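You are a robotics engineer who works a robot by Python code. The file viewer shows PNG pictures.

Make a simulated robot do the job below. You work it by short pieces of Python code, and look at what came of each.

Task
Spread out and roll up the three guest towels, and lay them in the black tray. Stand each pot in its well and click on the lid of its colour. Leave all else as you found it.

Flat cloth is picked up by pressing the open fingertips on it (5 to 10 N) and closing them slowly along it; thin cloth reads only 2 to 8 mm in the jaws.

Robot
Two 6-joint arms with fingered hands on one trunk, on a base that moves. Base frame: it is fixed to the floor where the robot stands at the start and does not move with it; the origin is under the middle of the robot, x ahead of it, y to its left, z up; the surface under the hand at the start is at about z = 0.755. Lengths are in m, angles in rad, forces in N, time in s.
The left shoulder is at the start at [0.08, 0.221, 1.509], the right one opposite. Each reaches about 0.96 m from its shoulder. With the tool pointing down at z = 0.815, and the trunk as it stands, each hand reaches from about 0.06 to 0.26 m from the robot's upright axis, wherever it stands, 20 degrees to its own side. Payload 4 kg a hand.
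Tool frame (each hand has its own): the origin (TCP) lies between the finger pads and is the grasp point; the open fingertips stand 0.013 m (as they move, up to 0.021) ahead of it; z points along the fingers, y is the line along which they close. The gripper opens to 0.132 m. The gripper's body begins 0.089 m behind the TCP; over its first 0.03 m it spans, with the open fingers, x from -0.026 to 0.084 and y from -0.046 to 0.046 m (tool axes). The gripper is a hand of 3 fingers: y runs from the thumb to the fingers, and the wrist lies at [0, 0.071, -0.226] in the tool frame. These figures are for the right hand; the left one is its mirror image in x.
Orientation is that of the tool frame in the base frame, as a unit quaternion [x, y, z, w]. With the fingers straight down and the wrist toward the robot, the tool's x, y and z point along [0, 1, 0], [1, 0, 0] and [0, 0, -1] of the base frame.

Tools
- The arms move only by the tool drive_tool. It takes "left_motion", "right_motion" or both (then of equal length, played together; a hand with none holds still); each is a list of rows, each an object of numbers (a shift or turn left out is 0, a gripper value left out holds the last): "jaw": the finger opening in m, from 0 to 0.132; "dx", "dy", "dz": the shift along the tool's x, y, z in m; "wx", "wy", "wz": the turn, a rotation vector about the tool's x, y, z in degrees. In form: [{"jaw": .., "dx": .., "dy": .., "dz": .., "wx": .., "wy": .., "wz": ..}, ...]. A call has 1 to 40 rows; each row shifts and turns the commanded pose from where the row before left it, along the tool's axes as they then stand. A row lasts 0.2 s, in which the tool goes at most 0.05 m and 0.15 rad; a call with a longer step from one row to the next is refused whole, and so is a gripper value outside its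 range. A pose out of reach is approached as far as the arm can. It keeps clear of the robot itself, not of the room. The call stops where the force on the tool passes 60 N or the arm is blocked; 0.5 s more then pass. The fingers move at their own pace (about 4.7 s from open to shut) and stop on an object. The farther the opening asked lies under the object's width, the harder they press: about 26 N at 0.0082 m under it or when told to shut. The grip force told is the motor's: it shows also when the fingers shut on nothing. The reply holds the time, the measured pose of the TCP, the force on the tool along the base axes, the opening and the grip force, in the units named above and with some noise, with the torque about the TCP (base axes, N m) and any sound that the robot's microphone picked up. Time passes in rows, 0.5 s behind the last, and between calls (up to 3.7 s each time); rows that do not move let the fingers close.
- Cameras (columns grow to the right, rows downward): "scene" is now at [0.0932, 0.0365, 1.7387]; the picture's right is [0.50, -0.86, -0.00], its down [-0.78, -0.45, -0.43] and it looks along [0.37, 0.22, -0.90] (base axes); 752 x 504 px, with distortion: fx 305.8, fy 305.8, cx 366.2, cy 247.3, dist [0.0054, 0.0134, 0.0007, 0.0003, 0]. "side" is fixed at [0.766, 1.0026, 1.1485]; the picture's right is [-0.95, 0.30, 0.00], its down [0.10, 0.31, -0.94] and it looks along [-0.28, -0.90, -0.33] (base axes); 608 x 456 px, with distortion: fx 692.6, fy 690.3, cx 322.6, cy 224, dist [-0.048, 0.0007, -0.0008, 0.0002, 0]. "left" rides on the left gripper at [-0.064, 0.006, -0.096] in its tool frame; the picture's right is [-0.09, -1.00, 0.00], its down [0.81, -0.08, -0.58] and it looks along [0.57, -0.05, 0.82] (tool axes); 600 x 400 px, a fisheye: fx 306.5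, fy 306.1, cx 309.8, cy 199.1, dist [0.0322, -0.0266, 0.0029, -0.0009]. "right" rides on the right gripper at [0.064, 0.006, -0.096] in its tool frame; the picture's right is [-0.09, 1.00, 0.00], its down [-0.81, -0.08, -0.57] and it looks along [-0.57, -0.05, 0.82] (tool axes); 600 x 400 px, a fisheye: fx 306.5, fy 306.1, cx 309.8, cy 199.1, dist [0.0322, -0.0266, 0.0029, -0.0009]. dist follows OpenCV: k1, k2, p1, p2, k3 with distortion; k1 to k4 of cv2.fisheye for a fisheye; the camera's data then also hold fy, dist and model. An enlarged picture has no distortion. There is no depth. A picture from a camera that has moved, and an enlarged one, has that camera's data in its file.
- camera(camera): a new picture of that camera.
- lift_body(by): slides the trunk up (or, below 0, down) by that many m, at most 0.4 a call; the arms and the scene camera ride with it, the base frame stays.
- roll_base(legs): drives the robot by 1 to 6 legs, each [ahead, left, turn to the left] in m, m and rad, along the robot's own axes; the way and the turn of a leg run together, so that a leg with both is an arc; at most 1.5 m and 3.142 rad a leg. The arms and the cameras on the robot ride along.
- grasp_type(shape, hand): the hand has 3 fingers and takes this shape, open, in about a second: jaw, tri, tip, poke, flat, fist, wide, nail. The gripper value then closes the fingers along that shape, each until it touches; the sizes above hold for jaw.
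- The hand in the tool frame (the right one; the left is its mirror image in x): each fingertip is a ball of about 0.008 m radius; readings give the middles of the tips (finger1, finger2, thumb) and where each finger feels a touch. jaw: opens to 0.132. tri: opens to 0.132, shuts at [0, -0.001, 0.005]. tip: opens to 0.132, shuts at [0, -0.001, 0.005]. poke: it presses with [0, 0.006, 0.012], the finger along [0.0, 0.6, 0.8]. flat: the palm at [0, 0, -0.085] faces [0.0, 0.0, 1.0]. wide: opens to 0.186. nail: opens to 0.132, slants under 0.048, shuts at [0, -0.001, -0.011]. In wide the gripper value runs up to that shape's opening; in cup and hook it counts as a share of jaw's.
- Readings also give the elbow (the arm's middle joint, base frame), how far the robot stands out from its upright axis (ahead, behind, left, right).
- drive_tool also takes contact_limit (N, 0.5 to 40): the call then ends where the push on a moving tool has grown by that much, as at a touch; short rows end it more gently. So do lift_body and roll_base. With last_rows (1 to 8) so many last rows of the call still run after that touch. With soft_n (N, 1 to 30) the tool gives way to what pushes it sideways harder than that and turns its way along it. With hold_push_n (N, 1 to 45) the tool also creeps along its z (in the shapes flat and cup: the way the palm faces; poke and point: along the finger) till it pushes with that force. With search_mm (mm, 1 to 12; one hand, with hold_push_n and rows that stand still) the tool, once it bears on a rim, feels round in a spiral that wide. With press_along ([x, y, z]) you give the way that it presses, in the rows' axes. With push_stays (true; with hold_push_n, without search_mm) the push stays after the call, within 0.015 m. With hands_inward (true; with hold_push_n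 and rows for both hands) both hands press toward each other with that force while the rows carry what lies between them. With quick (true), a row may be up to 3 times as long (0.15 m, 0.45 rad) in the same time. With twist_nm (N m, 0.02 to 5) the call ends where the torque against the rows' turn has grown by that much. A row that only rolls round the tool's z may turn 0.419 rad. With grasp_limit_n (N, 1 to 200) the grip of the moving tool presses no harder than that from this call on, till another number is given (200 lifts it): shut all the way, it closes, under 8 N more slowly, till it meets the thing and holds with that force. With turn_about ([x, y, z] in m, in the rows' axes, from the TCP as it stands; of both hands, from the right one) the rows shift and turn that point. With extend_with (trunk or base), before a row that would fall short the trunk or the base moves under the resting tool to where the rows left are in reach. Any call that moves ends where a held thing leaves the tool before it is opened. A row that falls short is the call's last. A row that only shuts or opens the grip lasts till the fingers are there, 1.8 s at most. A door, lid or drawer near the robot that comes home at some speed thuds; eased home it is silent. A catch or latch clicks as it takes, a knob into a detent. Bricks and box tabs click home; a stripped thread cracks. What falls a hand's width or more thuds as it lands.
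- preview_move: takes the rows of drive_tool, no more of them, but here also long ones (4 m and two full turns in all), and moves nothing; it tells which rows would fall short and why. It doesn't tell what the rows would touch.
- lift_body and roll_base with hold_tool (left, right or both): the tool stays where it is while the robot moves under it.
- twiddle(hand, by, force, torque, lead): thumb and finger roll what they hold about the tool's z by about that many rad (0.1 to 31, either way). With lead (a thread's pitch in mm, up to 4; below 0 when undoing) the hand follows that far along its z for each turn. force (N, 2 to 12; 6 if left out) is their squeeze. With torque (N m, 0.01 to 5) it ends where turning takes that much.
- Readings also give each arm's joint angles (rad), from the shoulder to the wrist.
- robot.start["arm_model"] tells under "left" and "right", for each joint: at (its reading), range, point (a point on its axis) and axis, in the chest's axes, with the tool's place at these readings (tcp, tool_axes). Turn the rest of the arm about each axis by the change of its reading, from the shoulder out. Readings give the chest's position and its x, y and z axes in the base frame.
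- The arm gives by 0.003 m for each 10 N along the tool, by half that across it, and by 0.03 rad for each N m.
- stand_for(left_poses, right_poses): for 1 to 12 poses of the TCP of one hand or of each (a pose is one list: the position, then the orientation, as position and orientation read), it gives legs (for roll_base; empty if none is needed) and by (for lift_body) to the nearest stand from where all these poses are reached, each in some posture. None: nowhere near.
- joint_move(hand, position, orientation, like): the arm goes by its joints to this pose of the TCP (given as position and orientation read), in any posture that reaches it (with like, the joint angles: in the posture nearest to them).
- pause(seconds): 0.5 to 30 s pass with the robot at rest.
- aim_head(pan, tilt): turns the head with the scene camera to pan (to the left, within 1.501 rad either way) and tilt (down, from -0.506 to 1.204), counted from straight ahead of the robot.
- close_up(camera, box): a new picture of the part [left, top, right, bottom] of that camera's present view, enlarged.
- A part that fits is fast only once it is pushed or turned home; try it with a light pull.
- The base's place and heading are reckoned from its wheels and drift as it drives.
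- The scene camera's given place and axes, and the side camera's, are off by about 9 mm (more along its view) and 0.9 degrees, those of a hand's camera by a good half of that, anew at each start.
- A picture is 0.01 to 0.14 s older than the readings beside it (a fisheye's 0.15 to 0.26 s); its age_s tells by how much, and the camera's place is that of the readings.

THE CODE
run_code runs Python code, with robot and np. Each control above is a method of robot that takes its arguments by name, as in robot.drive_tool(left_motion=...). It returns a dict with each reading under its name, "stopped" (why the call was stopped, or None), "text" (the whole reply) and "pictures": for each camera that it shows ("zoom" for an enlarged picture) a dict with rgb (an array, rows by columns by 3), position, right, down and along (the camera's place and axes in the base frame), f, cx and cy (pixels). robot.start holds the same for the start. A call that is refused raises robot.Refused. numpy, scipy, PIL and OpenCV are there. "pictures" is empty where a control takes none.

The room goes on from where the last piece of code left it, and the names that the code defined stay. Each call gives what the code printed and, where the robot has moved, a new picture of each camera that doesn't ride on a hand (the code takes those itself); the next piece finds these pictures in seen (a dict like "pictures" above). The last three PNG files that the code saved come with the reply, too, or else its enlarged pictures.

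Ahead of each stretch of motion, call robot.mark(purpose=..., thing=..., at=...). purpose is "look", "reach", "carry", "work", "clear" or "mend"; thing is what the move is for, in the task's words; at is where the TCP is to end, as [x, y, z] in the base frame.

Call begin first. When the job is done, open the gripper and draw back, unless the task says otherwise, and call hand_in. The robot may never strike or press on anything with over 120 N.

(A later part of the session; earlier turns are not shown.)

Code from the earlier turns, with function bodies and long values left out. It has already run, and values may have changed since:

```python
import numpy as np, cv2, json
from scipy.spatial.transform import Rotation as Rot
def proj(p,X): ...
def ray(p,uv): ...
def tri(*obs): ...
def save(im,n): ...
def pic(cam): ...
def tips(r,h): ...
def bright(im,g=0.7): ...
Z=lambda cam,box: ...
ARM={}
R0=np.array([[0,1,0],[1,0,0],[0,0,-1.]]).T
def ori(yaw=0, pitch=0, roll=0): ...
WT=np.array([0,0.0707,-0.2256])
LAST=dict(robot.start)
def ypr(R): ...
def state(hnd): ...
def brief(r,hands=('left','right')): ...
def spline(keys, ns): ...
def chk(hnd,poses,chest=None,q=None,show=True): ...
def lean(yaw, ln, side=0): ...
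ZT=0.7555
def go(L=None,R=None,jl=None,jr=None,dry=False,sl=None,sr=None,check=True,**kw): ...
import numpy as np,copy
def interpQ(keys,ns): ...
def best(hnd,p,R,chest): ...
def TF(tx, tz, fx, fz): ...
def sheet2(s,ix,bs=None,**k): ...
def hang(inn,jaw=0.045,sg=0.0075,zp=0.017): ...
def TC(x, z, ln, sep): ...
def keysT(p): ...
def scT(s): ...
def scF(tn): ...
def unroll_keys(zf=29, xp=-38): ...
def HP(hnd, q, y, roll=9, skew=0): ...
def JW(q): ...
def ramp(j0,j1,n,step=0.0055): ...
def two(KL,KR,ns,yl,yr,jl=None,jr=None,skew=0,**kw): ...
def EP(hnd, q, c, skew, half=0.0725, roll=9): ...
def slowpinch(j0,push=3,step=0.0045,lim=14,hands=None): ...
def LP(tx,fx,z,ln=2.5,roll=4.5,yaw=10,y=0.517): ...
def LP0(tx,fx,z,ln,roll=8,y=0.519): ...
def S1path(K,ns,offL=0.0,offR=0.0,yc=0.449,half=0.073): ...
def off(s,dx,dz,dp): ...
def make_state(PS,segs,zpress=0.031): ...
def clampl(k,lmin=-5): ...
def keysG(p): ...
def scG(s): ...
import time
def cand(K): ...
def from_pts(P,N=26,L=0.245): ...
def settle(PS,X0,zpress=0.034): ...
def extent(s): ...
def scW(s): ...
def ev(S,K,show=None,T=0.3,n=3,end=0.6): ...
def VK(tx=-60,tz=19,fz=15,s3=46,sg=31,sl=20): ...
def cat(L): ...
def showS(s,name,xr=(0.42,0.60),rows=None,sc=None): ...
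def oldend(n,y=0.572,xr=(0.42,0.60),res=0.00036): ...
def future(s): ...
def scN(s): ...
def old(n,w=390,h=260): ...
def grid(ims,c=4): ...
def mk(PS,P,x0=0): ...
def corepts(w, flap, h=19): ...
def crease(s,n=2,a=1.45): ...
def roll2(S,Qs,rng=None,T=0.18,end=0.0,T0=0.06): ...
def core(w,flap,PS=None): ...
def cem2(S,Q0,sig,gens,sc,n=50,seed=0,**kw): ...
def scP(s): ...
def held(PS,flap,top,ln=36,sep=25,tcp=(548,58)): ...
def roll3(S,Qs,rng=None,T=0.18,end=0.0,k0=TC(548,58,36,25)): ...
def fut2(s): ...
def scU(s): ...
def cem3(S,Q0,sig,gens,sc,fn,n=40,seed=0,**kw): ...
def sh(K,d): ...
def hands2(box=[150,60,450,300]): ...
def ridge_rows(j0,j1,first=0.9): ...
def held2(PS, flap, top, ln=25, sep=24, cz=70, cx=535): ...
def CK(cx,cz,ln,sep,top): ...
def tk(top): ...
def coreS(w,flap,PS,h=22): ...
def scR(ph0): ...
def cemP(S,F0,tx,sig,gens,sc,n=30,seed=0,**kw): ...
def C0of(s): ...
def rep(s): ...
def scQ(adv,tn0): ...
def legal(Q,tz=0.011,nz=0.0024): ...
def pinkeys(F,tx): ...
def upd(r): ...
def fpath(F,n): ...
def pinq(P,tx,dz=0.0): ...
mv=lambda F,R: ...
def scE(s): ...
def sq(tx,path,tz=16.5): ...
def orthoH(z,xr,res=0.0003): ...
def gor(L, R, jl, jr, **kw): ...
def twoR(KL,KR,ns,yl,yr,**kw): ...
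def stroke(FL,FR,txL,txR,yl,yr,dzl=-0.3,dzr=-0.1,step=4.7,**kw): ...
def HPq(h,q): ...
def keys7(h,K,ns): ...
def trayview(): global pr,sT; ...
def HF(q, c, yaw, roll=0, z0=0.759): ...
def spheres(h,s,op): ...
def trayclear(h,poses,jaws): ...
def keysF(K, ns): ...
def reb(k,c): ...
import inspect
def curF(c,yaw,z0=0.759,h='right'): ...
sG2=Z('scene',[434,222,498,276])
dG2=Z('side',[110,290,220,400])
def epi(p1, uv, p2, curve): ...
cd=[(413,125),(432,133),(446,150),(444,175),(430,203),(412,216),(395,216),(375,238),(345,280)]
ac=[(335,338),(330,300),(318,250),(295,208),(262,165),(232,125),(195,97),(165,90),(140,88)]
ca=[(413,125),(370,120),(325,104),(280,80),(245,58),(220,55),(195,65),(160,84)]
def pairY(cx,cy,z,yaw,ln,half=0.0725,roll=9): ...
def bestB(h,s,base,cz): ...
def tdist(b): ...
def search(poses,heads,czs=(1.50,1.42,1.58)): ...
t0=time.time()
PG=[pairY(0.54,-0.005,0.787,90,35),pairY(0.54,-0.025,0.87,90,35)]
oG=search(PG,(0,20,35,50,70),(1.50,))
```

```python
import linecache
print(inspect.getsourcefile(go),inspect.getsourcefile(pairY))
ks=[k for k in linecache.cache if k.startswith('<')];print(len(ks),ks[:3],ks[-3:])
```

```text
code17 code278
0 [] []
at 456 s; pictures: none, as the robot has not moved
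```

```python
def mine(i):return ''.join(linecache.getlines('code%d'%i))
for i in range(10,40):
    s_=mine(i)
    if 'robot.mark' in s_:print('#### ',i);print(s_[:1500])
```

```text
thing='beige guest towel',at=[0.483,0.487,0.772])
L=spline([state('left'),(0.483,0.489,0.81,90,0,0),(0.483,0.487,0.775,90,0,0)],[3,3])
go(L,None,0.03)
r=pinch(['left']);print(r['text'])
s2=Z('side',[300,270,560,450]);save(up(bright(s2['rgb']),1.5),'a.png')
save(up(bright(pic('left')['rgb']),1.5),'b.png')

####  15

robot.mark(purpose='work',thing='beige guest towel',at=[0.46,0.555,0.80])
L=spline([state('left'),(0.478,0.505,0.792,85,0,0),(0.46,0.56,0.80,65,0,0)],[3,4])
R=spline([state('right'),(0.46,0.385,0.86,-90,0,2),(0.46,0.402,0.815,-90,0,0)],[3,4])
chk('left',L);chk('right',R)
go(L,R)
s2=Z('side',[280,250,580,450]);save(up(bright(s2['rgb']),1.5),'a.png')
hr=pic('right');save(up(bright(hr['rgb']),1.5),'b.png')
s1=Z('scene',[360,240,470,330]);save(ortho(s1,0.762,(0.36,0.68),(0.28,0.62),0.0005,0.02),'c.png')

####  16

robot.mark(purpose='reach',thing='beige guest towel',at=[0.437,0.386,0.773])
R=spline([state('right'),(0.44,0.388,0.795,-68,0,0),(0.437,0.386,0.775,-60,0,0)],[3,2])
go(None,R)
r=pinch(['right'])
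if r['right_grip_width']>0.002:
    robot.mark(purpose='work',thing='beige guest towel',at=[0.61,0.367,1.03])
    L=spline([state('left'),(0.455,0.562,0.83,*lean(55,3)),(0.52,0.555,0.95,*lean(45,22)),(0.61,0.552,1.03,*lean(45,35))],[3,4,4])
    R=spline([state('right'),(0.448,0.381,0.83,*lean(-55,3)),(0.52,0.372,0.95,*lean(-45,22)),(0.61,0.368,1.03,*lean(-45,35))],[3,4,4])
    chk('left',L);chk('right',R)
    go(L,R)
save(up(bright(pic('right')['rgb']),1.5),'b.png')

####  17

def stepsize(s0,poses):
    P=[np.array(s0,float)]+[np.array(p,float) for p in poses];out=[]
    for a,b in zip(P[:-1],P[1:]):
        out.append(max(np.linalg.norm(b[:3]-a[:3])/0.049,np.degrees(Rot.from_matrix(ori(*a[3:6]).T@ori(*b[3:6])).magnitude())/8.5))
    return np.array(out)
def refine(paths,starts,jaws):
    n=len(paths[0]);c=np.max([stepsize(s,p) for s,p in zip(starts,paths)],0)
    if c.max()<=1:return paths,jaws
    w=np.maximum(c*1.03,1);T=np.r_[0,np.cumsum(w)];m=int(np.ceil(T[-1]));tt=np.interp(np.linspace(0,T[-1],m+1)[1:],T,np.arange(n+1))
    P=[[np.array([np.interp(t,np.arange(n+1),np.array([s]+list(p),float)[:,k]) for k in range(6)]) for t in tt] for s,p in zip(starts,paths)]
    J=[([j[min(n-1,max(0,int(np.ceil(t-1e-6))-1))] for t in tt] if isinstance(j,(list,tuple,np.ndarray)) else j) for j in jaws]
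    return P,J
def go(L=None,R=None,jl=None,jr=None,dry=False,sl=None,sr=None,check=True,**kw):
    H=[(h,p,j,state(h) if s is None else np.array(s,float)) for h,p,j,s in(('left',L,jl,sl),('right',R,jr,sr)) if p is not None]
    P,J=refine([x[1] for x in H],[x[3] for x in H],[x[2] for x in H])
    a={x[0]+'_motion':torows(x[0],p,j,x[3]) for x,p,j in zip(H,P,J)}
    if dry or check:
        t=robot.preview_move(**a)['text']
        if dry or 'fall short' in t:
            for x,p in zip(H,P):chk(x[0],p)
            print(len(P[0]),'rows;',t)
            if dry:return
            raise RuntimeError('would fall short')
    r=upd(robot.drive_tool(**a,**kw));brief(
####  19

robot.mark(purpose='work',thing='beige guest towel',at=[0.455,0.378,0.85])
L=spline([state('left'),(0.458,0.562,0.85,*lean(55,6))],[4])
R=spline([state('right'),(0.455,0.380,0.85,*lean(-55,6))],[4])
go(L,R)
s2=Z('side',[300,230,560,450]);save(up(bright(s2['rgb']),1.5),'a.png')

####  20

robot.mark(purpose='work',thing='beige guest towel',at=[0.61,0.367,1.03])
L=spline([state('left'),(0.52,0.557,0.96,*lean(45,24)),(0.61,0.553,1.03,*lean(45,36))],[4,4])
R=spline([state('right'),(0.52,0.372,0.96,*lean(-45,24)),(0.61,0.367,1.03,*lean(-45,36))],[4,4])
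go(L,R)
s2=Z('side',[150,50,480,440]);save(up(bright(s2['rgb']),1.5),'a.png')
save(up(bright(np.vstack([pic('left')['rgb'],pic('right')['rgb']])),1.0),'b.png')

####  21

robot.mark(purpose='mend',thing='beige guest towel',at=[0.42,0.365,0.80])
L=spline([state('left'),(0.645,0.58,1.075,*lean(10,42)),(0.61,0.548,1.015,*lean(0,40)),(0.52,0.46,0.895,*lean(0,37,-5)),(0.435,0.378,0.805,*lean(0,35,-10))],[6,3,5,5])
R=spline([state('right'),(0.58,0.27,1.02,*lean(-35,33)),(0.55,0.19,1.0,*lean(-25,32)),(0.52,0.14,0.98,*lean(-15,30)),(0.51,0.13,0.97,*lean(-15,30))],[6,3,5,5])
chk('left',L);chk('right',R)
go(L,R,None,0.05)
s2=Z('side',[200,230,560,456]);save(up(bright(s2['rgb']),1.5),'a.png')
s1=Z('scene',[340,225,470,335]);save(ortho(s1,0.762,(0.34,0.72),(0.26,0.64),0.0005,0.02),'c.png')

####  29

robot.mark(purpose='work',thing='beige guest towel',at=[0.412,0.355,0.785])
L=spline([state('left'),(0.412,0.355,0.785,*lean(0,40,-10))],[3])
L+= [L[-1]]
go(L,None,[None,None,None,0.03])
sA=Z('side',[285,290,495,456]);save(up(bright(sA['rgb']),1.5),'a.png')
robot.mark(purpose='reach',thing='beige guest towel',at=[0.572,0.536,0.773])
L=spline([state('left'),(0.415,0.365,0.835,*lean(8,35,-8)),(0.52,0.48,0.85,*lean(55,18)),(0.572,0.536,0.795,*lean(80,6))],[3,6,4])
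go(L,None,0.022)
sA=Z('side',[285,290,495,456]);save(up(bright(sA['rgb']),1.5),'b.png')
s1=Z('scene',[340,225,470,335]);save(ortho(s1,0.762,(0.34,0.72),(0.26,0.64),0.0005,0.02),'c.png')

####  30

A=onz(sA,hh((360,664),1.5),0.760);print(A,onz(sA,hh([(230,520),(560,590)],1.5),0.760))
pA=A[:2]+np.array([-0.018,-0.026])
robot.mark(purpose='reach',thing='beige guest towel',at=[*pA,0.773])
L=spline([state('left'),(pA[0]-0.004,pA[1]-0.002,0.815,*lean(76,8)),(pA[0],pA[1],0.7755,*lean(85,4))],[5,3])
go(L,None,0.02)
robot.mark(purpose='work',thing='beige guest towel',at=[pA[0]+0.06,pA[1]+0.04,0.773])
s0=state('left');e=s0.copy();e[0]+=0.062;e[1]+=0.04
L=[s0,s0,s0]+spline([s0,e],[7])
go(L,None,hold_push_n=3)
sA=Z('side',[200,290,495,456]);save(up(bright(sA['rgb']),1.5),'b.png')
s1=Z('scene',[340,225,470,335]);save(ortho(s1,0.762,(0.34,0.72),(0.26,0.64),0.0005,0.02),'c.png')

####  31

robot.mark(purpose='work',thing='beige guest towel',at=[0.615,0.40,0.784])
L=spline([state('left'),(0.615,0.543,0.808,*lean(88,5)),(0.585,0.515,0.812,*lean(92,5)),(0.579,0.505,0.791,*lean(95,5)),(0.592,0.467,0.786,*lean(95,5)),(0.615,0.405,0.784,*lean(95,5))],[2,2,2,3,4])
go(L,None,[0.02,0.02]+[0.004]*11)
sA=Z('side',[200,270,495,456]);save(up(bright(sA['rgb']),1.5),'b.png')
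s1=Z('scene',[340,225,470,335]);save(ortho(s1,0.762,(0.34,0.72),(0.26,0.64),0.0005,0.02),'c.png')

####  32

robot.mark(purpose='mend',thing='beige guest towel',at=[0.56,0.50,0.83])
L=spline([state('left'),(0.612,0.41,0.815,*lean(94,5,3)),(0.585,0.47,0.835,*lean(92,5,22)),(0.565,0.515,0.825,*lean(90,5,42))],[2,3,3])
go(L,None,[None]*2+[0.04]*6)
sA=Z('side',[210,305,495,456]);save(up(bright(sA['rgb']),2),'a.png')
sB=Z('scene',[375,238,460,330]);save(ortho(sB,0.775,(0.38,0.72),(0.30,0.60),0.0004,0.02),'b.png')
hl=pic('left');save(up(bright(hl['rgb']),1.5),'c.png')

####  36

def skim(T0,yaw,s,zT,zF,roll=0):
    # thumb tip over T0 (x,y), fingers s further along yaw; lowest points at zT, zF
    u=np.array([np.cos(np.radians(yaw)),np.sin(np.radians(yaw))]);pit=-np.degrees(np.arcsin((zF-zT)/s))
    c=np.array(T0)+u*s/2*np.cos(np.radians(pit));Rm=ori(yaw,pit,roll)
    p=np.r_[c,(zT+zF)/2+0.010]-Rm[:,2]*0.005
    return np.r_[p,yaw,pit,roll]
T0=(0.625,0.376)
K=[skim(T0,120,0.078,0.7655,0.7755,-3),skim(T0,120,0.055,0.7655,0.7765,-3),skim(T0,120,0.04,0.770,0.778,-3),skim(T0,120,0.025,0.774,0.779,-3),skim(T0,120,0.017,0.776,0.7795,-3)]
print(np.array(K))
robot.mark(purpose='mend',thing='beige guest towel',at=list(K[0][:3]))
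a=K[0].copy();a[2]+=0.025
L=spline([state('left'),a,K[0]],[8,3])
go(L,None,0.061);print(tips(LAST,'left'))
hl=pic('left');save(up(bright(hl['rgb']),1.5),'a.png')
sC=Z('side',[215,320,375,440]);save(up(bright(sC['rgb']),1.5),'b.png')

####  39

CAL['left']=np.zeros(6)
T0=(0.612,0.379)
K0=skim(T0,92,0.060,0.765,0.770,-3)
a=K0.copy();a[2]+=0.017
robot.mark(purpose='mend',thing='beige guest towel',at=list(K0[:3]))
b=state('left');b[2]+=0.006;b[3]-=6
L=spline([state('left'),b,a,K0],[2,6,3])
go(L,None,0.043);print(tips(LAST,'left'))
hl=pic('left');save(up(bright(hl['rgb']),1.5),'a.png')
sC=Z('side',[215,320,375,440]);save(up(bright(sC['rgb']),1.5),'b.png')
at 456 s; pictures: none, as the robot has not moved
```

```python
CHT=lambda z:np.array([0.0734,0.3597,z])
for cz in(1.44,1.42,1.40,1.38,1.36):
    o=[]
    for ln in(10,15,20,25):
        o.append(round(best('left',[0.722,0.38,0.781],ori(5,-ln,-15),CHT(cz))[0],2))
    o2=[round(best('right',[0.725,0.258,0.775],ori(-90,p_,r_),CHT(cz))[0],2) for p_ in(0,10) for r_ in(5,12)]
    print(cz,o,o2)
print(ori(-90,10,12))
sV=Z('scene',[470,185,545,250]);save(bright(sV['rgb']),'g1.png');dV=Z('side',[0,195,120,375]);save(bright(dV['rgb']),'g2.png')
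```

```text
1.44 [-9, -9, np.float64(0.26), np.float64(0.57)] [np.float64(0.5), np.float64(0.74), np.float64(0.31), np.float64(0.65)]
1.42 [-9, -9, np.float64(0.47), np.float64(0.48)] [np.float64(0.67), np.float64(0.82), np.float64(0.57), np.float64(0.78)]
1.4 [-9, np.float64(0.38), np.float64(0.37), np.float64(0.4)] [np.float64(0.71), np.float64(0.76), np.float64(0.68), np.float64(0.73)]
1.38 [np.float64(0.31), np.float64(0.28), np.float64(0.29), np.float64(0.33)] [np.float64(0.65), np.float64(0.71), np.float64(0.63), np.float64(0.69)]
1.36 [np.float64(0.21), np.float64(0.2), np.float64(0.22), np.float64(0.27)] [np.float64(0.6), np.float64(0.66), np.float64(0.58), np.float64(0.65)]
[[ 0.9781  0.      0.2079]
 [-0.0361 -0.9848  0.1699]
 [ 0.2048 -0.1736 -0.9633]]
at 456 s; pictures: g1.png, g2.png
```

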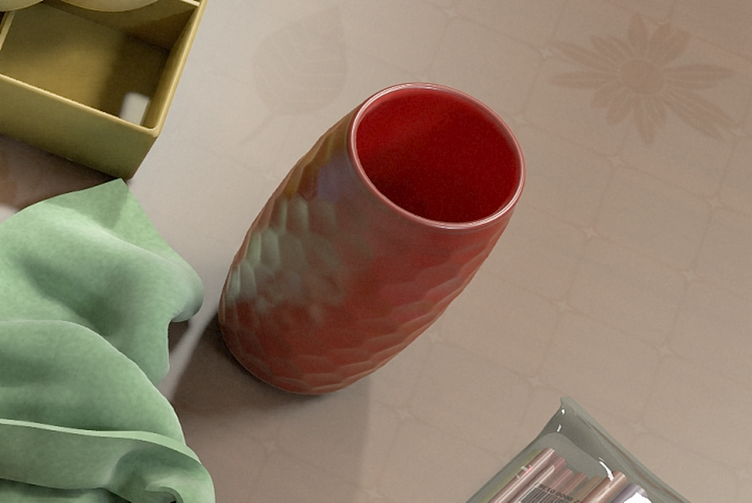

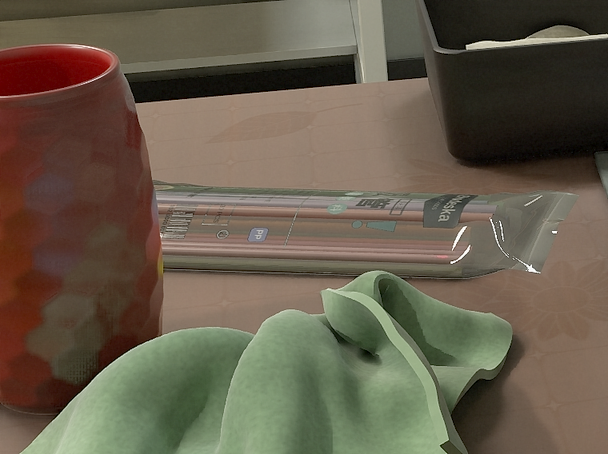

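```python
L=spline([state('left'),[0.62,0.53,0.925,3,-33,-15],[0.712,0.392,0.925,5,-21,-16]],[4,5])
R=spline([state('right'),[0.655,0.11,0.94,-76,-10,8],[0.720,0.235,0.925,-90,6,11]],[4,5])
go(L,R,0.046,0.052,dry=True)
```

```text
left margin,row,joint (np.float64(0.15), 3, 4) max step 0.17 end q [-0.23  0.51  1.05  0.32 -1.82  0.21]
right margin,row,joint (np.float64(0.04), 0, 4) max step 0.11 end q [-0.01  0.41  1.17  0.81 -1.43  1.46]
9 rows; every row is in reach
left fingertips at the last pose, as now bent (base frame): [[0.739, 0.381, 0.934], [0.74, 0.405, 0.928], [0.686, 0.388, 0.912]]
right fingertips at the last pose, as now bent (base frame): [[0.733, 0.206, 0.918], [0.709, 0.207, 0.913], [0.721, 0.265, 0.922]]
at 456 s; pictures: scene, side
```

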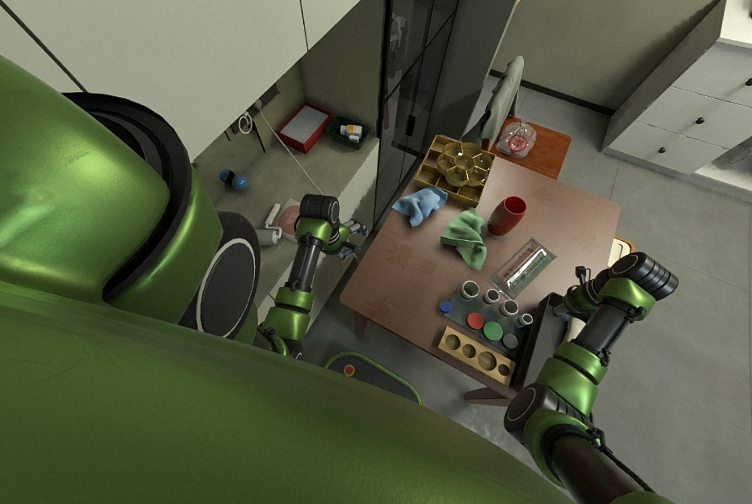

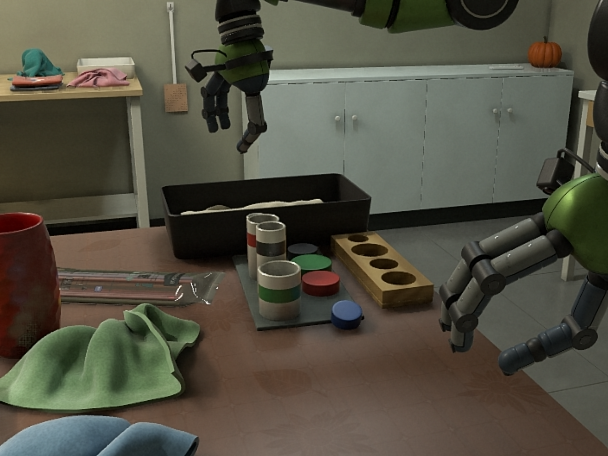

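```python
robot.mark(purpose='reach',thing='green guest towel',at=[0.720,0.235,0.835])
go(L,R,0.046,0.052)
r=upd(robot.lift_body(by=-0.09));brief(r);print(r['chest position'])
pl=pic('left');pr=pic('right');save(np.hstack([bright(pl['rgb']),bright(pr['rgb'])]),'h1.png')
hands2([150,60,450,300])
save(np.hstack([bright(pl['rgb']),bright(pr['rgb'])]),'h0.png')
```

```text
t 459.0 stopped None
  left [0.7122 0.392  0.9245] [  5.  -20.9 -16. ] jaw 0.0459 grip 0.0 F [1.3, -0.9, -0.6]
  right [0.7201 0.2353 0.9239] [-89.9   5.8  10.8] jaw 0.0508 grip 0.1 F [0.3, 0.0, 0.1]
t 460.8 stopped None
  left [0.7119 0.392  0.8355] [  5. -21. -16.] jaw 0.0459 grip 0.0 F [1.1, -1.0, -0.2]
  right [0.7197 0.2353 0.8344] [-89.9   5.8  10.8] jaw 0.0508 grip 0.1 F [0.3, 0.1, 0.6]
[0.0755, 0.3599, 1.4113]
at 461 s; pictures: scene, side, h1.png, h0.png
```

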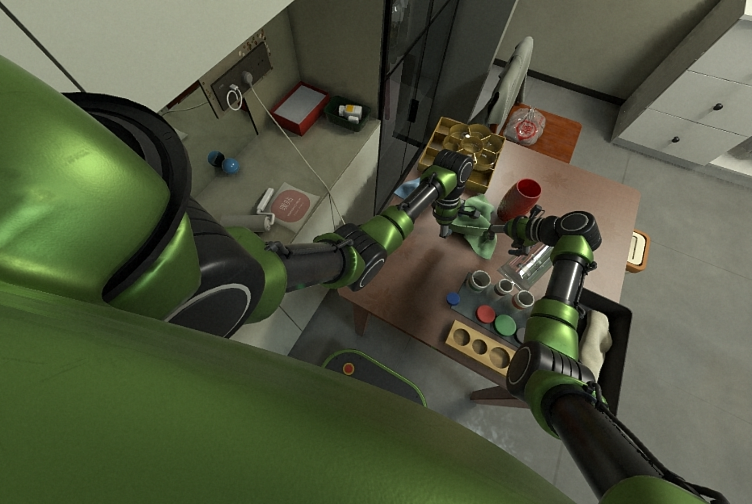

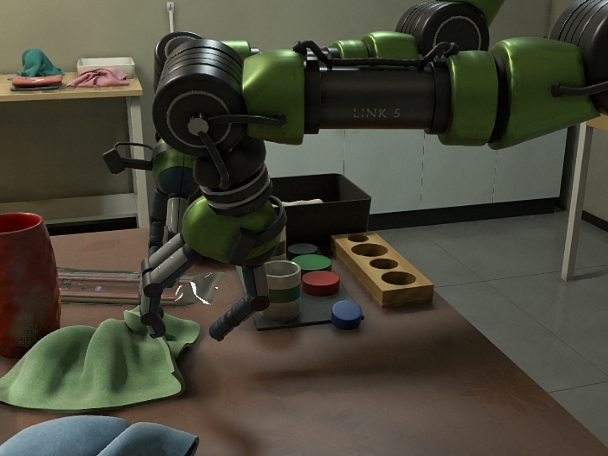

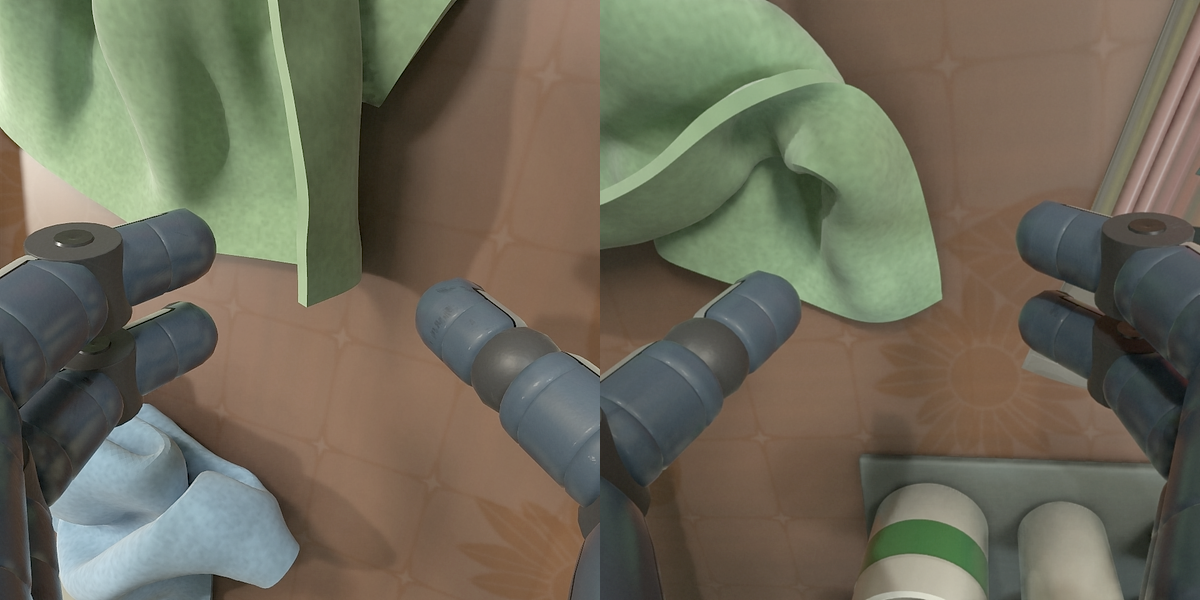

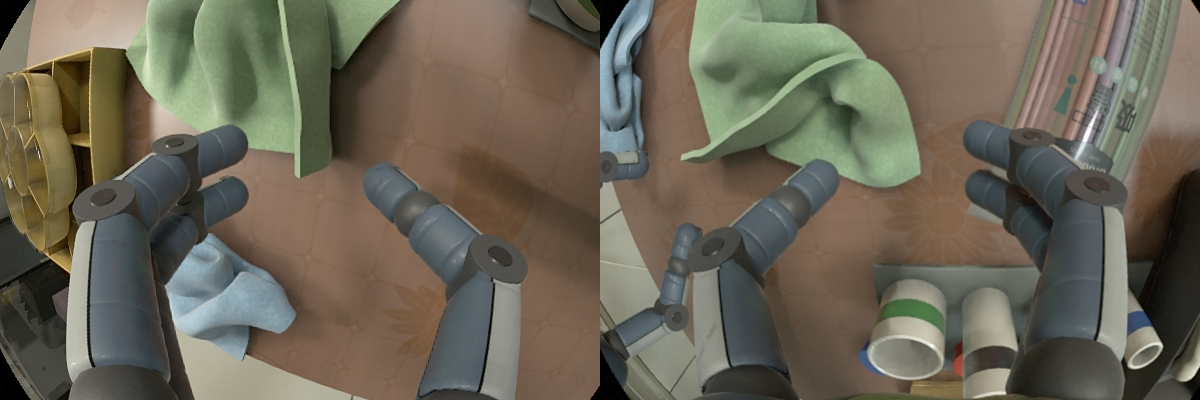

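```python
def HG(q,c,yaw,roll):return HF(q,c,yaw,roll,z0=ZT)
cA=(0.722,0.378);exA=(7,-16)
KA=[TF(-27,12,30,30),TF(-21,13,20,26),TF(-14,15,11,23),TF(-10,16,6,21)]
cC=(0.718,0.252);exC=(-90,7)
KC=[TF(-30,17.5,30,11.3),TF(-22,17.5,21,11.5),TF(-14,17,12,12.5),TF(-9,16.5,7.5,14.5)]
L=spline([state('left'),HG(KA[0],cA,*exA)+np.array([0,0,0.025,0,0,0]),HG(KA[0],cA,*exA)],[2,3])
R=spline([state('right'),HG(KC[0],cC,*exC)+np.array([0,-0.003,0.025,0,0,0]),HG(KC[0],cC,*exC)],[2,3])
print(L[-1],R[-1],JW(KA[0]),JW(KC[0]))
go(L,R,JW(KA[0]),JW(KC[0]),dry=True)
def handgap(sl,jl,sr,jr):
    a,ra=spheres('left',sl,jl);b,rb=spheres('right',sr,jr);d=np.linalg.norm(a[:,None]-b[None],axis=2)-ra[:,None]-rb[None];return round(float(d.min()),4),np.unravel_index(d.argmin(),d.shape)
print(handgap(L[-1],0.044,R[-1],0.044))
```

```text
[  0.7221   0.378    0.7808   7.     -17.5256 -16.    ] [  0.718    0.2515   0.7744 -90.       5.8996   7.    ] 0.04327457653551382 0.04381948275640301
left margin,row,joint (np.float64(0.25), 0, 4) max step 0.20 end q [-0.24  0.68  0.59  0.35 -1.59  0.18]
right margin,row,joint (np.float64(0.61), 0, 4) max step 0.13 end q [-0.04  0.5   0.85  0.83 -1.3   1.36]
5 rows; every row is in reach
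left fingertips at the last pose, as now bent (base frame): [[0.753, 0.369, 0.789], [0.752, 0.392, 0.782], [0.693, 0.373, 0.768]]
right fingertips at the last pose, as now bent (base frame): [[0.731, 0.219, 0.767], [0.707, 0.218, 0.763], [0.719, 0.287, 0.773]]
(0.033, (np.int64(28), np.int64(27)))
at 461 s; pictures: scene, side
```

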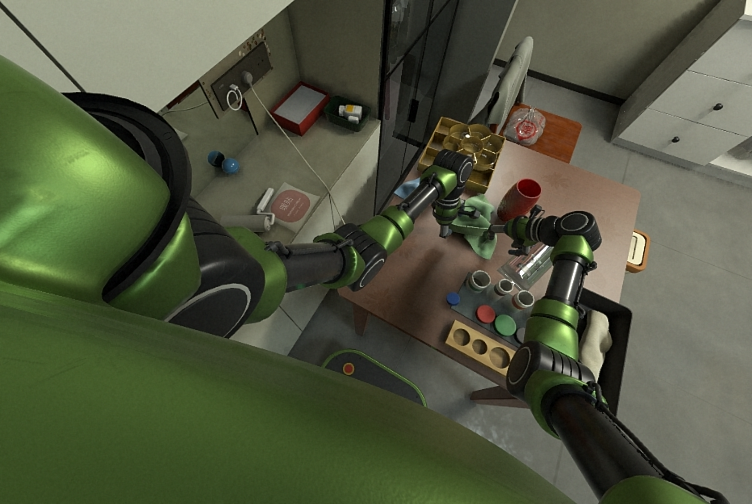

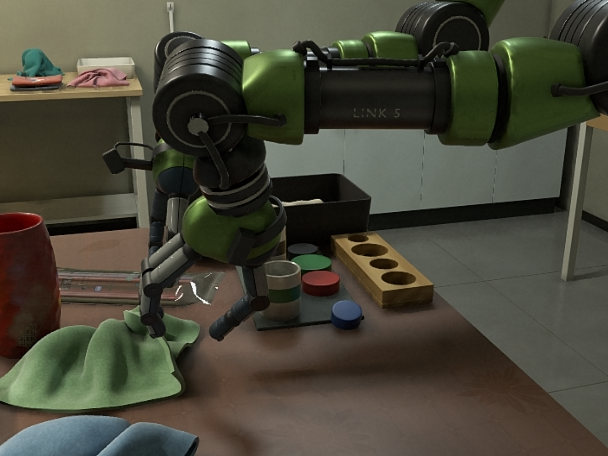

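```python
exC=(-90,4.5)
KC=[TF(-30,17.5,30,11.6),TF(-22,17.5,21,11.6),TF(-14,17,12,12.5),TF(-9,16.5,7.5,14.5)]
R=spline([state('right'),HG(KC[0],cC,*exC)+np.array([0,-0.003,0.025,0,0,0]),HG(KC[0],cC,*exC)],[2,3])
robot.mark(purpose='reach',thing='green guest towel',at=[0.718,0.2515,0.7745])
go(L,R,JW(KA[0]),JW(KC[0]))
hands2([150,60,450,300]);print(tips(LAST,'left'),tips(LAST,'right'),{k:v for k,v in LAST.items() if 'touch' in k})
save(bright(Z('side',[90,270,250,420])['rgb']),'e1.png')
```

```text
t 463.0 stopped None
  left [0.7217 0.3774 0.7807] [  7.1 -17.6 -15.9] jaw 0.044 grip 0.2 F [0.9, -1.0, -0.5]
  right [0.7191 0.2517 0.774 ] [-90.1   5.7   4.7] jaw 0.044 grip 0.0 F [0.4, 0.1, 0.3]
[[0.7522 0.368  0.7884]
 [0.7508 0.3909 0.7821]
 [0.6936 0.3726 0.7682]] [[0.7308 0.2222 0.7663]
 [0.7074 0.2227 0.765 ]
 [0.7204 0.2832 0.7733]] {}
at 463 s; pictures: scene, side, h1.png, e1.png
```

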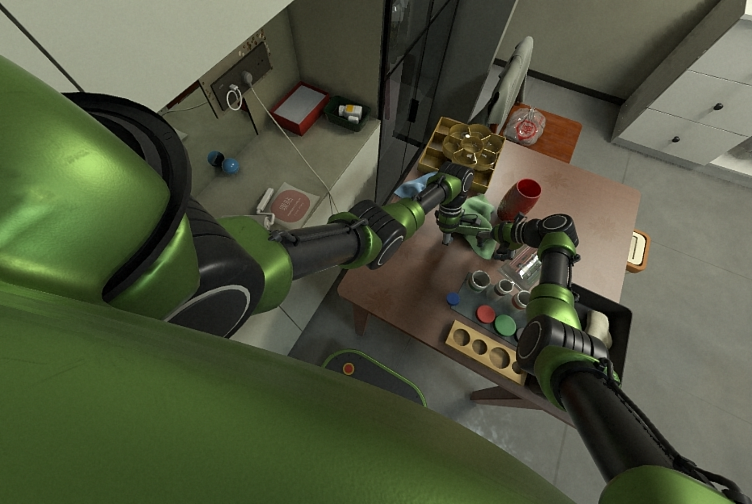

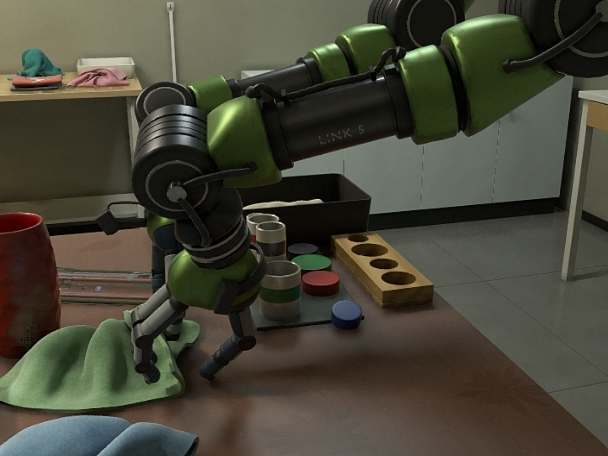

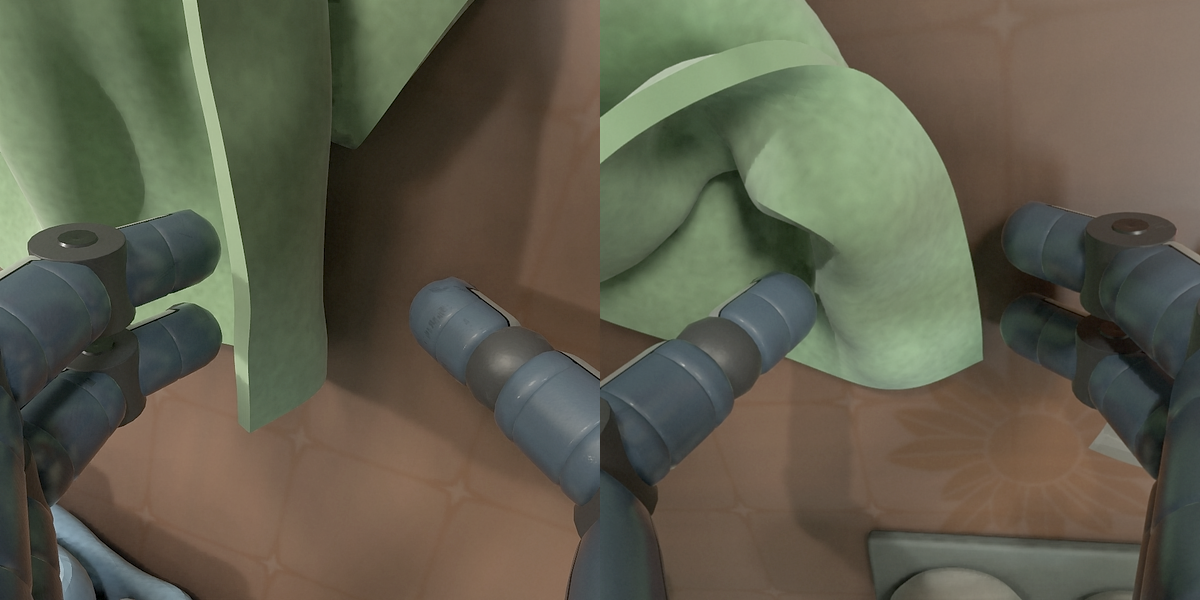

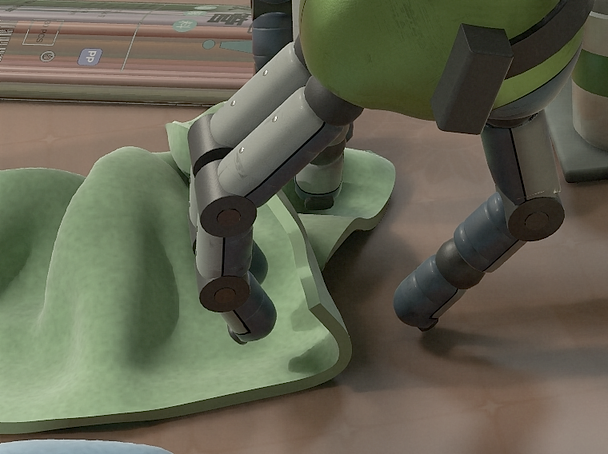

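```python
KA=[TF(-27,12,30,30),TF(-22,12,20,24),TF(-14,14,10,21),TF(-10,15,6,20)]
QA=interpQ(KA,[3,3,2]);QC=interpQ(KC,[3,3,2])
L=[HG(q,cA,*exA) for q in QA];R=[HG(q,cC,*exC) for q in QC]
jl=[JW(q) for q in QA[:-1]]+[0.0,0.0,0.0];jr=[JW(q) for q in QC[:-1]]+[0.0,0.0,0.0]
robot.mark(purpose='work',thing='green guest towel',at=[0.718,0.252,0.775])
gor(L+[L[-1]]*2,R+[R[-1]]*2,jl,jr,grasp_limit_n=14)
hands2([150,60,450,300]);print({k:v for k,v in LAST.items() if 'touch' in k})
save(bright(Z('side',[90,270,250,420])['rgb']),'e1.png')
```

```text
t 465.6 stopped None
  left [0.7188 0.3779 0.777 ] [  7.1 -17.3 -16.2] jaw 0.0 grip 13.9 F [1.0, -0.9, 0.0]
  right [0.7176 0.252  0.7756] [-90.1   6.8   4.4] jaw 0.0 grip 7.1 F [0.1, 0.2, 0.5]
{}
at 466 s; pictures: scene, side, h1.png, e1.png
```

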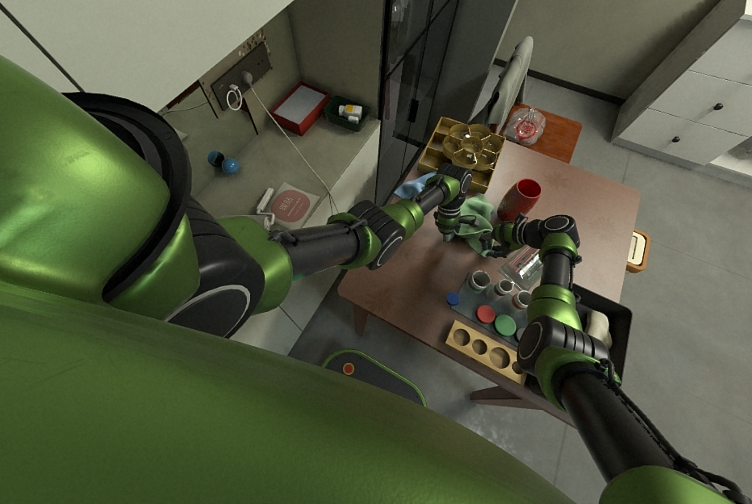

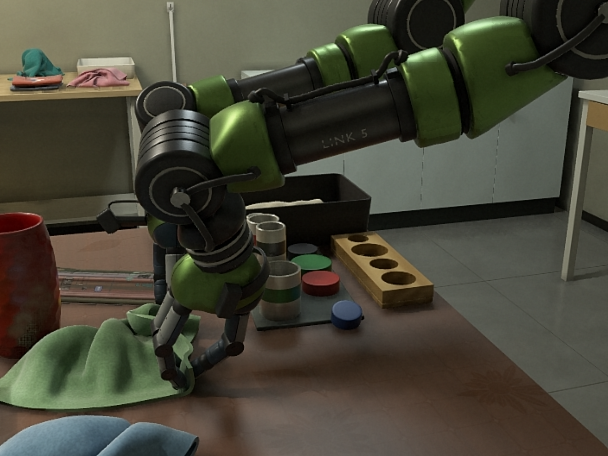

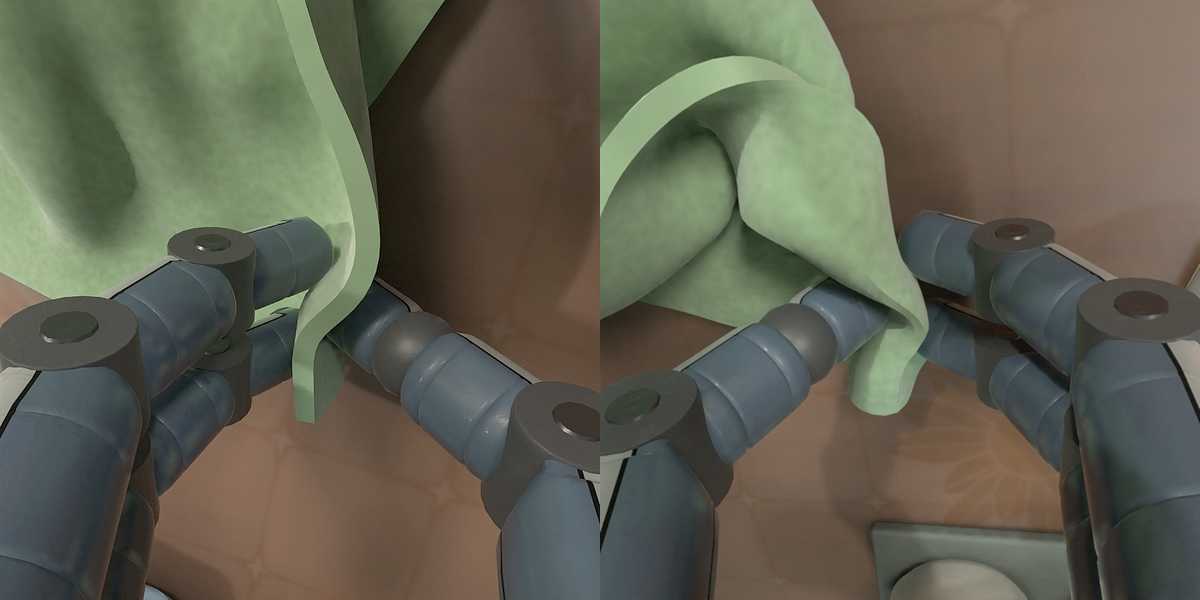

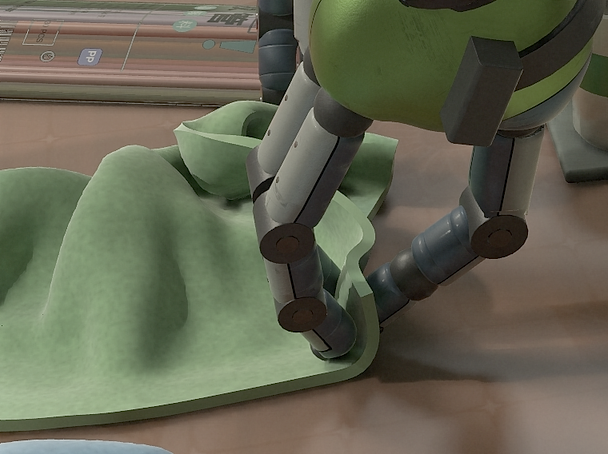

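```python
robot.mark(purpose='work',thing='green guest towel',at=[0.718,0.252,0.865])
r=upd(robot.lift_body(by=0.09));brief(r);print(r['chest position'])
hands2([100,40,500,360]);print({k:v for k,v in LAST.items() if 'touch' in k})
save(bright(Z('side',[0,200,300,425])['rgb']),'e1.png')
```

```text
t 467.2 stopped None
  left [0.7182 0.378  0.866 ] [  7.1 -17.3 -16.2] jaw 0.0 grip 14.2 F [1.0, -1.0, -0.3]
  right [0.718  0.252  0.8652] [-90.    6.8   4.4] jaw 0.0 grip 14.0 F [0.2, -0.2, 0.0]
[0.076, 0.3598, 1.5012]
{}
at 468 s; pictures: scene, side, h1.png, e1.png
```

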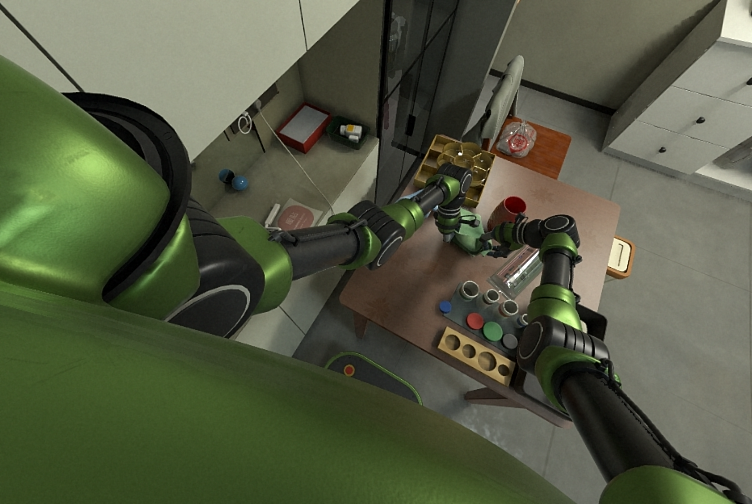

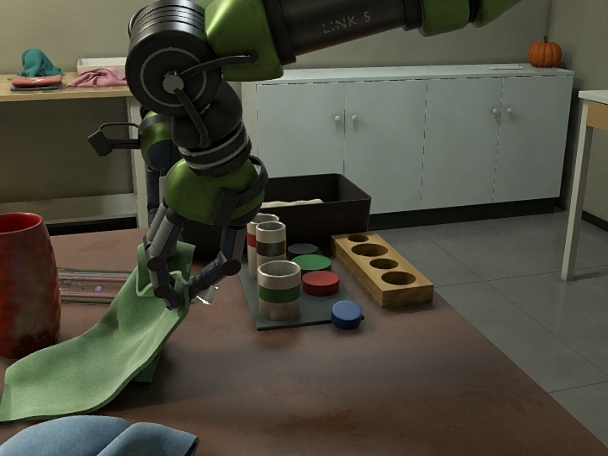

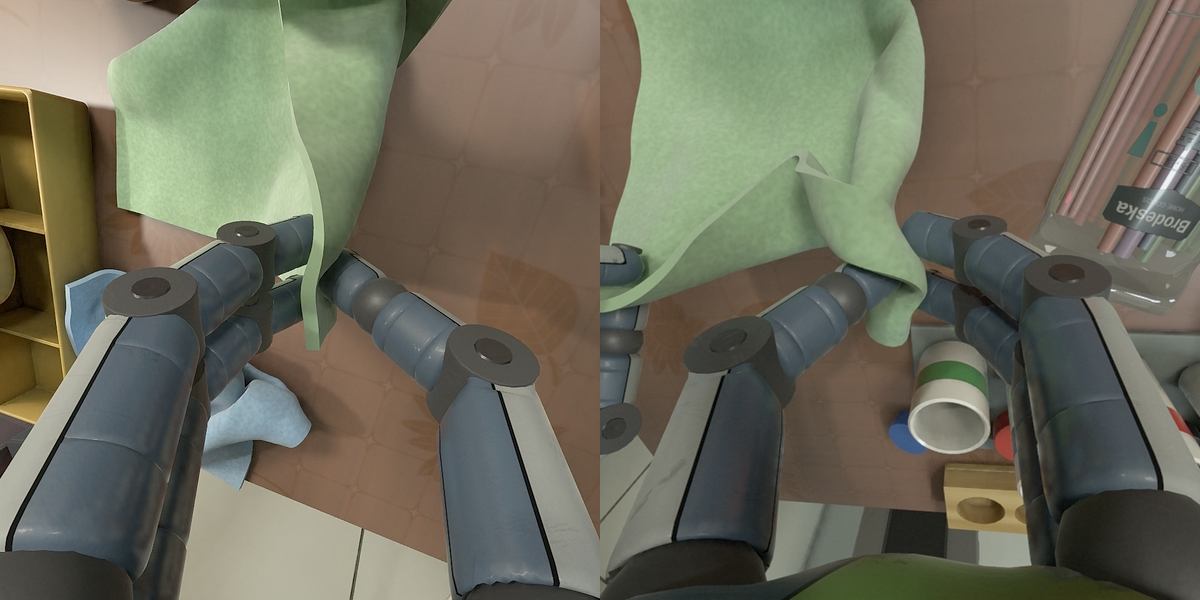

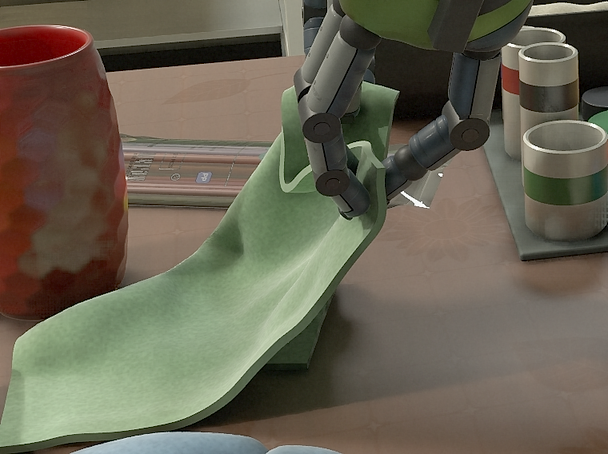

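```python
L=spline([state('left'),[0.705,0.445,0.965,4,-27,-13],[0.685,0.541,1.018,0,-33,-9]],[7,7])
R=spline([state('right'),np.r_[0.70,0.283,0.95,lean(-48,20,-6)],[0.677,0.360,1.0,0,-33,9]],[7,7])
print([handgap(l,0,r_,0)[0] for l,r_ in zip(L,R)]);print([round(np.linalg.norm(l[:3]-r_[:3]),3) for l,r_ in zip(L,R)])
chk('left',L);chk('right',R)
```

```text
[0.0382, 0.0412, 0.045, 0.0496, 0.0547, 0.0602, 0.0658, 0.0616, 0.0569, 0.0521, 0.048, 0.0454, 0.0451, 0.0478]
[np.float64(0.132), np.float64(0.138), np.float64(0.143), np.float64(0.148), np.float64(0.153), np.float64(0.158), np.float64(0.163), np.float64(0.167), np.float64(0.171), np.float64(0.174), np.float64(0.177), np.float64(0.179), np.float64(0.181), np.float64(0.182)]
left margin,row,joint (np.float64(-0.07), 13, 4) max step 0.14 end q [-0.01  0.28  1.67  0.14 -2.07 -0.03]
right margin,row,joint (np.float64(0.06), 12, 4) max step 0.11 end q [-0.39  0.34  1.53  0.17 -1.94  0.35]
at 468 s; pictures: none, as the robot has not moved
```

```python
L=spline([state('left'),[0.70,0.445,0.965,4,-30,-13],[0.668,0.541,1.016,0,-40,-9]],[7,7])
R=spline([state('right'),np.r_[0.697,0.283,0.95,lean(-48,22,-6)],[0.660,0.360,1.0,0,-38,9]],[7,7])
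chk('left',L);chk('right',R)
robot.mark(purpose='work',thing='green guest towel',at=[0.660,0.360,1.0])
gor(L,R,None,None)
hands2([100,20,500,340])
save(bright(Z('side',[60,60,460,440])['rgb']),'e1.png')
```

```text
left margin,row,joint (np.float64(0.04), 12, 4) max step 0.15 end q [-0.01  0.16  1.8   0.13 -1.96 -0.05]
right margin,row,joint (np.float64(0.1), 11, 4) max step 0.12 end q [-0.41  0.25  1.64  0.13 -1.88  0.36]
t 471.6 stopped None
  left [0.6691 0.5415 1.0173] [ -0.2 -40.   -9.1] jaw 0.0 grip 14.3 F [0.5, -1.6, 0.4]
  right [0.6592 0.3605 1.0002] [ -0.2 -38.    9.2] jaw 0.0 grip 14.3 F [-0.5, 0.2, 0.0]
at 474 s; pictures: scene, side, h1.png, e1.png
```

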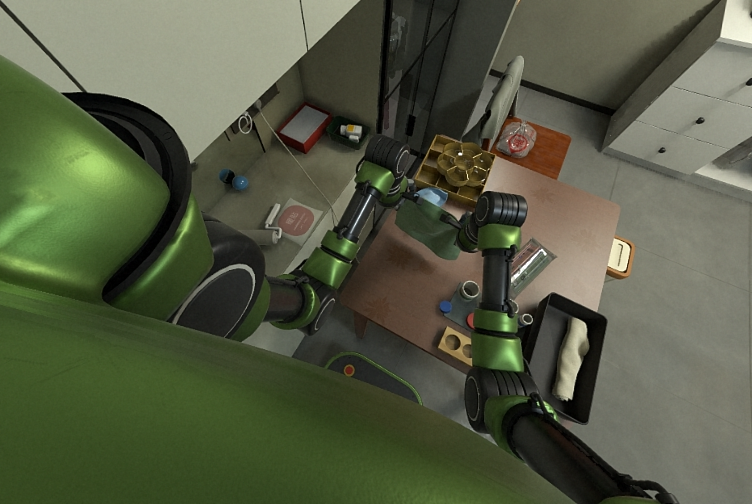

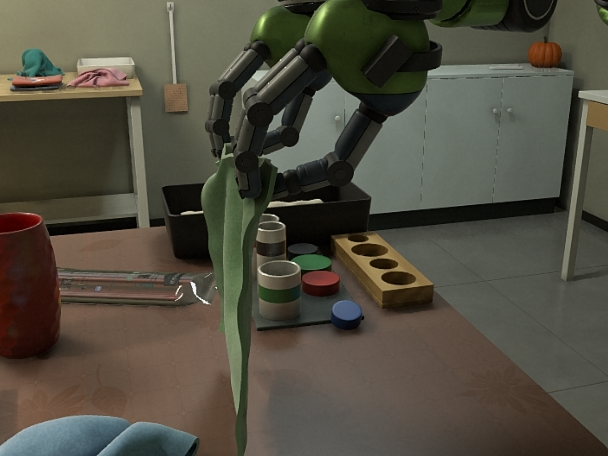

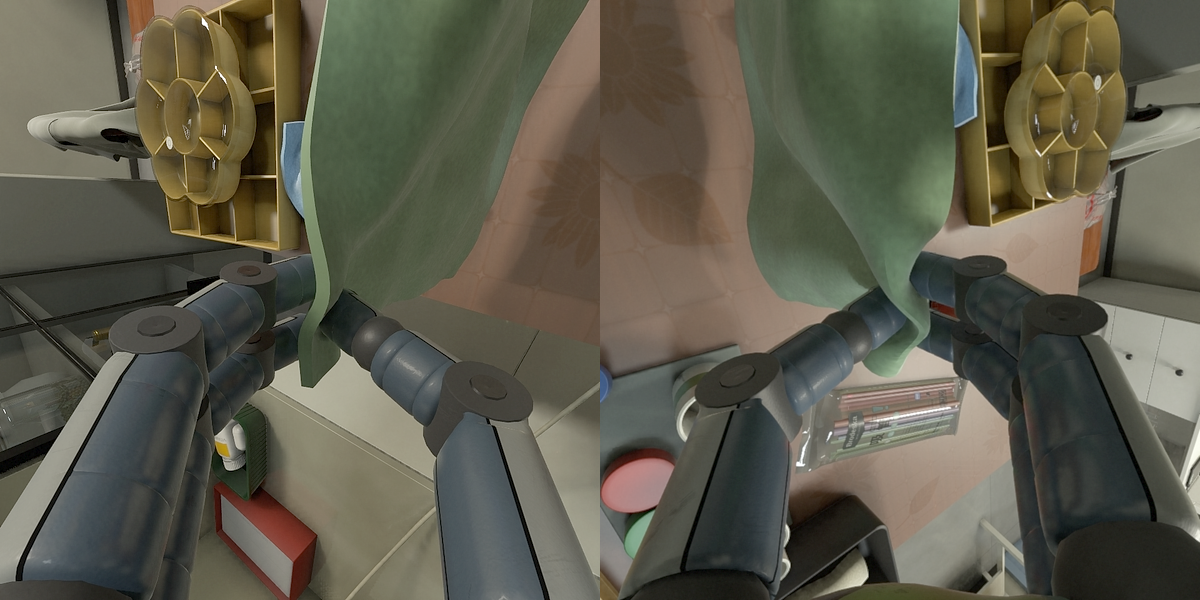

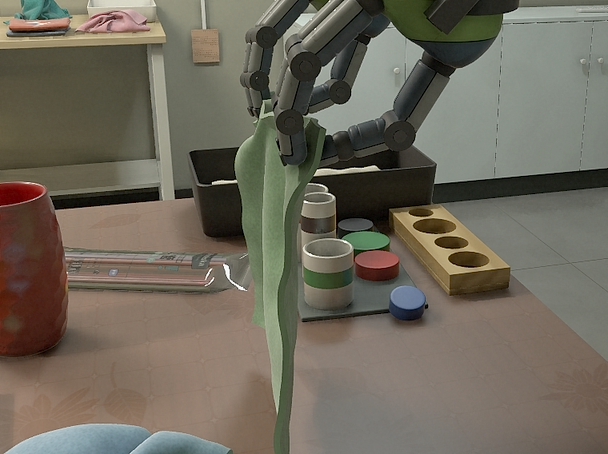

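```python
sH_=Z('scene',[380,175,490,275]);dH_=Z('side',[150,290,330,456])
def onx(p,uv,x):
    d=ray(p,uv);t=(x-p['position'][0])/d[:,0];return (p['position']+d*t[:,None]).squeeze()
def frontview(p,x,yr,zr,res=0.0005):
    ys=np.arange(yr[1],yr[0],-res);zs=np.arange(zr[1],zr[0],-res)
    X=np.stack(np.broadcast_arrays(x,ys[None],zs[:,None]),-1);uv=proj(p,X).astype(np.float32)
    im=bright(cv2.remap(p['rgb'],uv[...,0],uv[...,1],cv2.INTER_CUBIC)).copy();ov=im.copy()
    for y in np.arange(np.ceil(yr[0]*50)/50,yr[1],0.02):
        c=int((yr[1]-y)/res);cv2.line(ov,(c,0),(c,im.shape[0]),(255,255,0),1);cv2.putText(im,'%d'%round(y*100),(c+2,11),0,0.4,(0,255,255),1)
    for z in np.arange(np.ceil(zr[0]*50)/50,zr[1],0.02):
        r=int((zr[1]-z)/res);cv2.line(ov,(0,r),(im.shape[1],r),(255,255,0),1);cv2.putText(im,'%d'%round(z*100),(2,r-2),0,0.4,(0,255,255),1)
    return cv2.addWeighted(im,0.8,ov,0.2,0)
save(frontview(sH_,0.688,(0.28,0.62),(0.72,1.06)),'o1.png');save(bright(dH_['rgb']),'e1.png');save(bright(sH_['rgb']),'g1.png')
```

```text
at 475 s; pictures: o1.png, e1.png, g1.png
```

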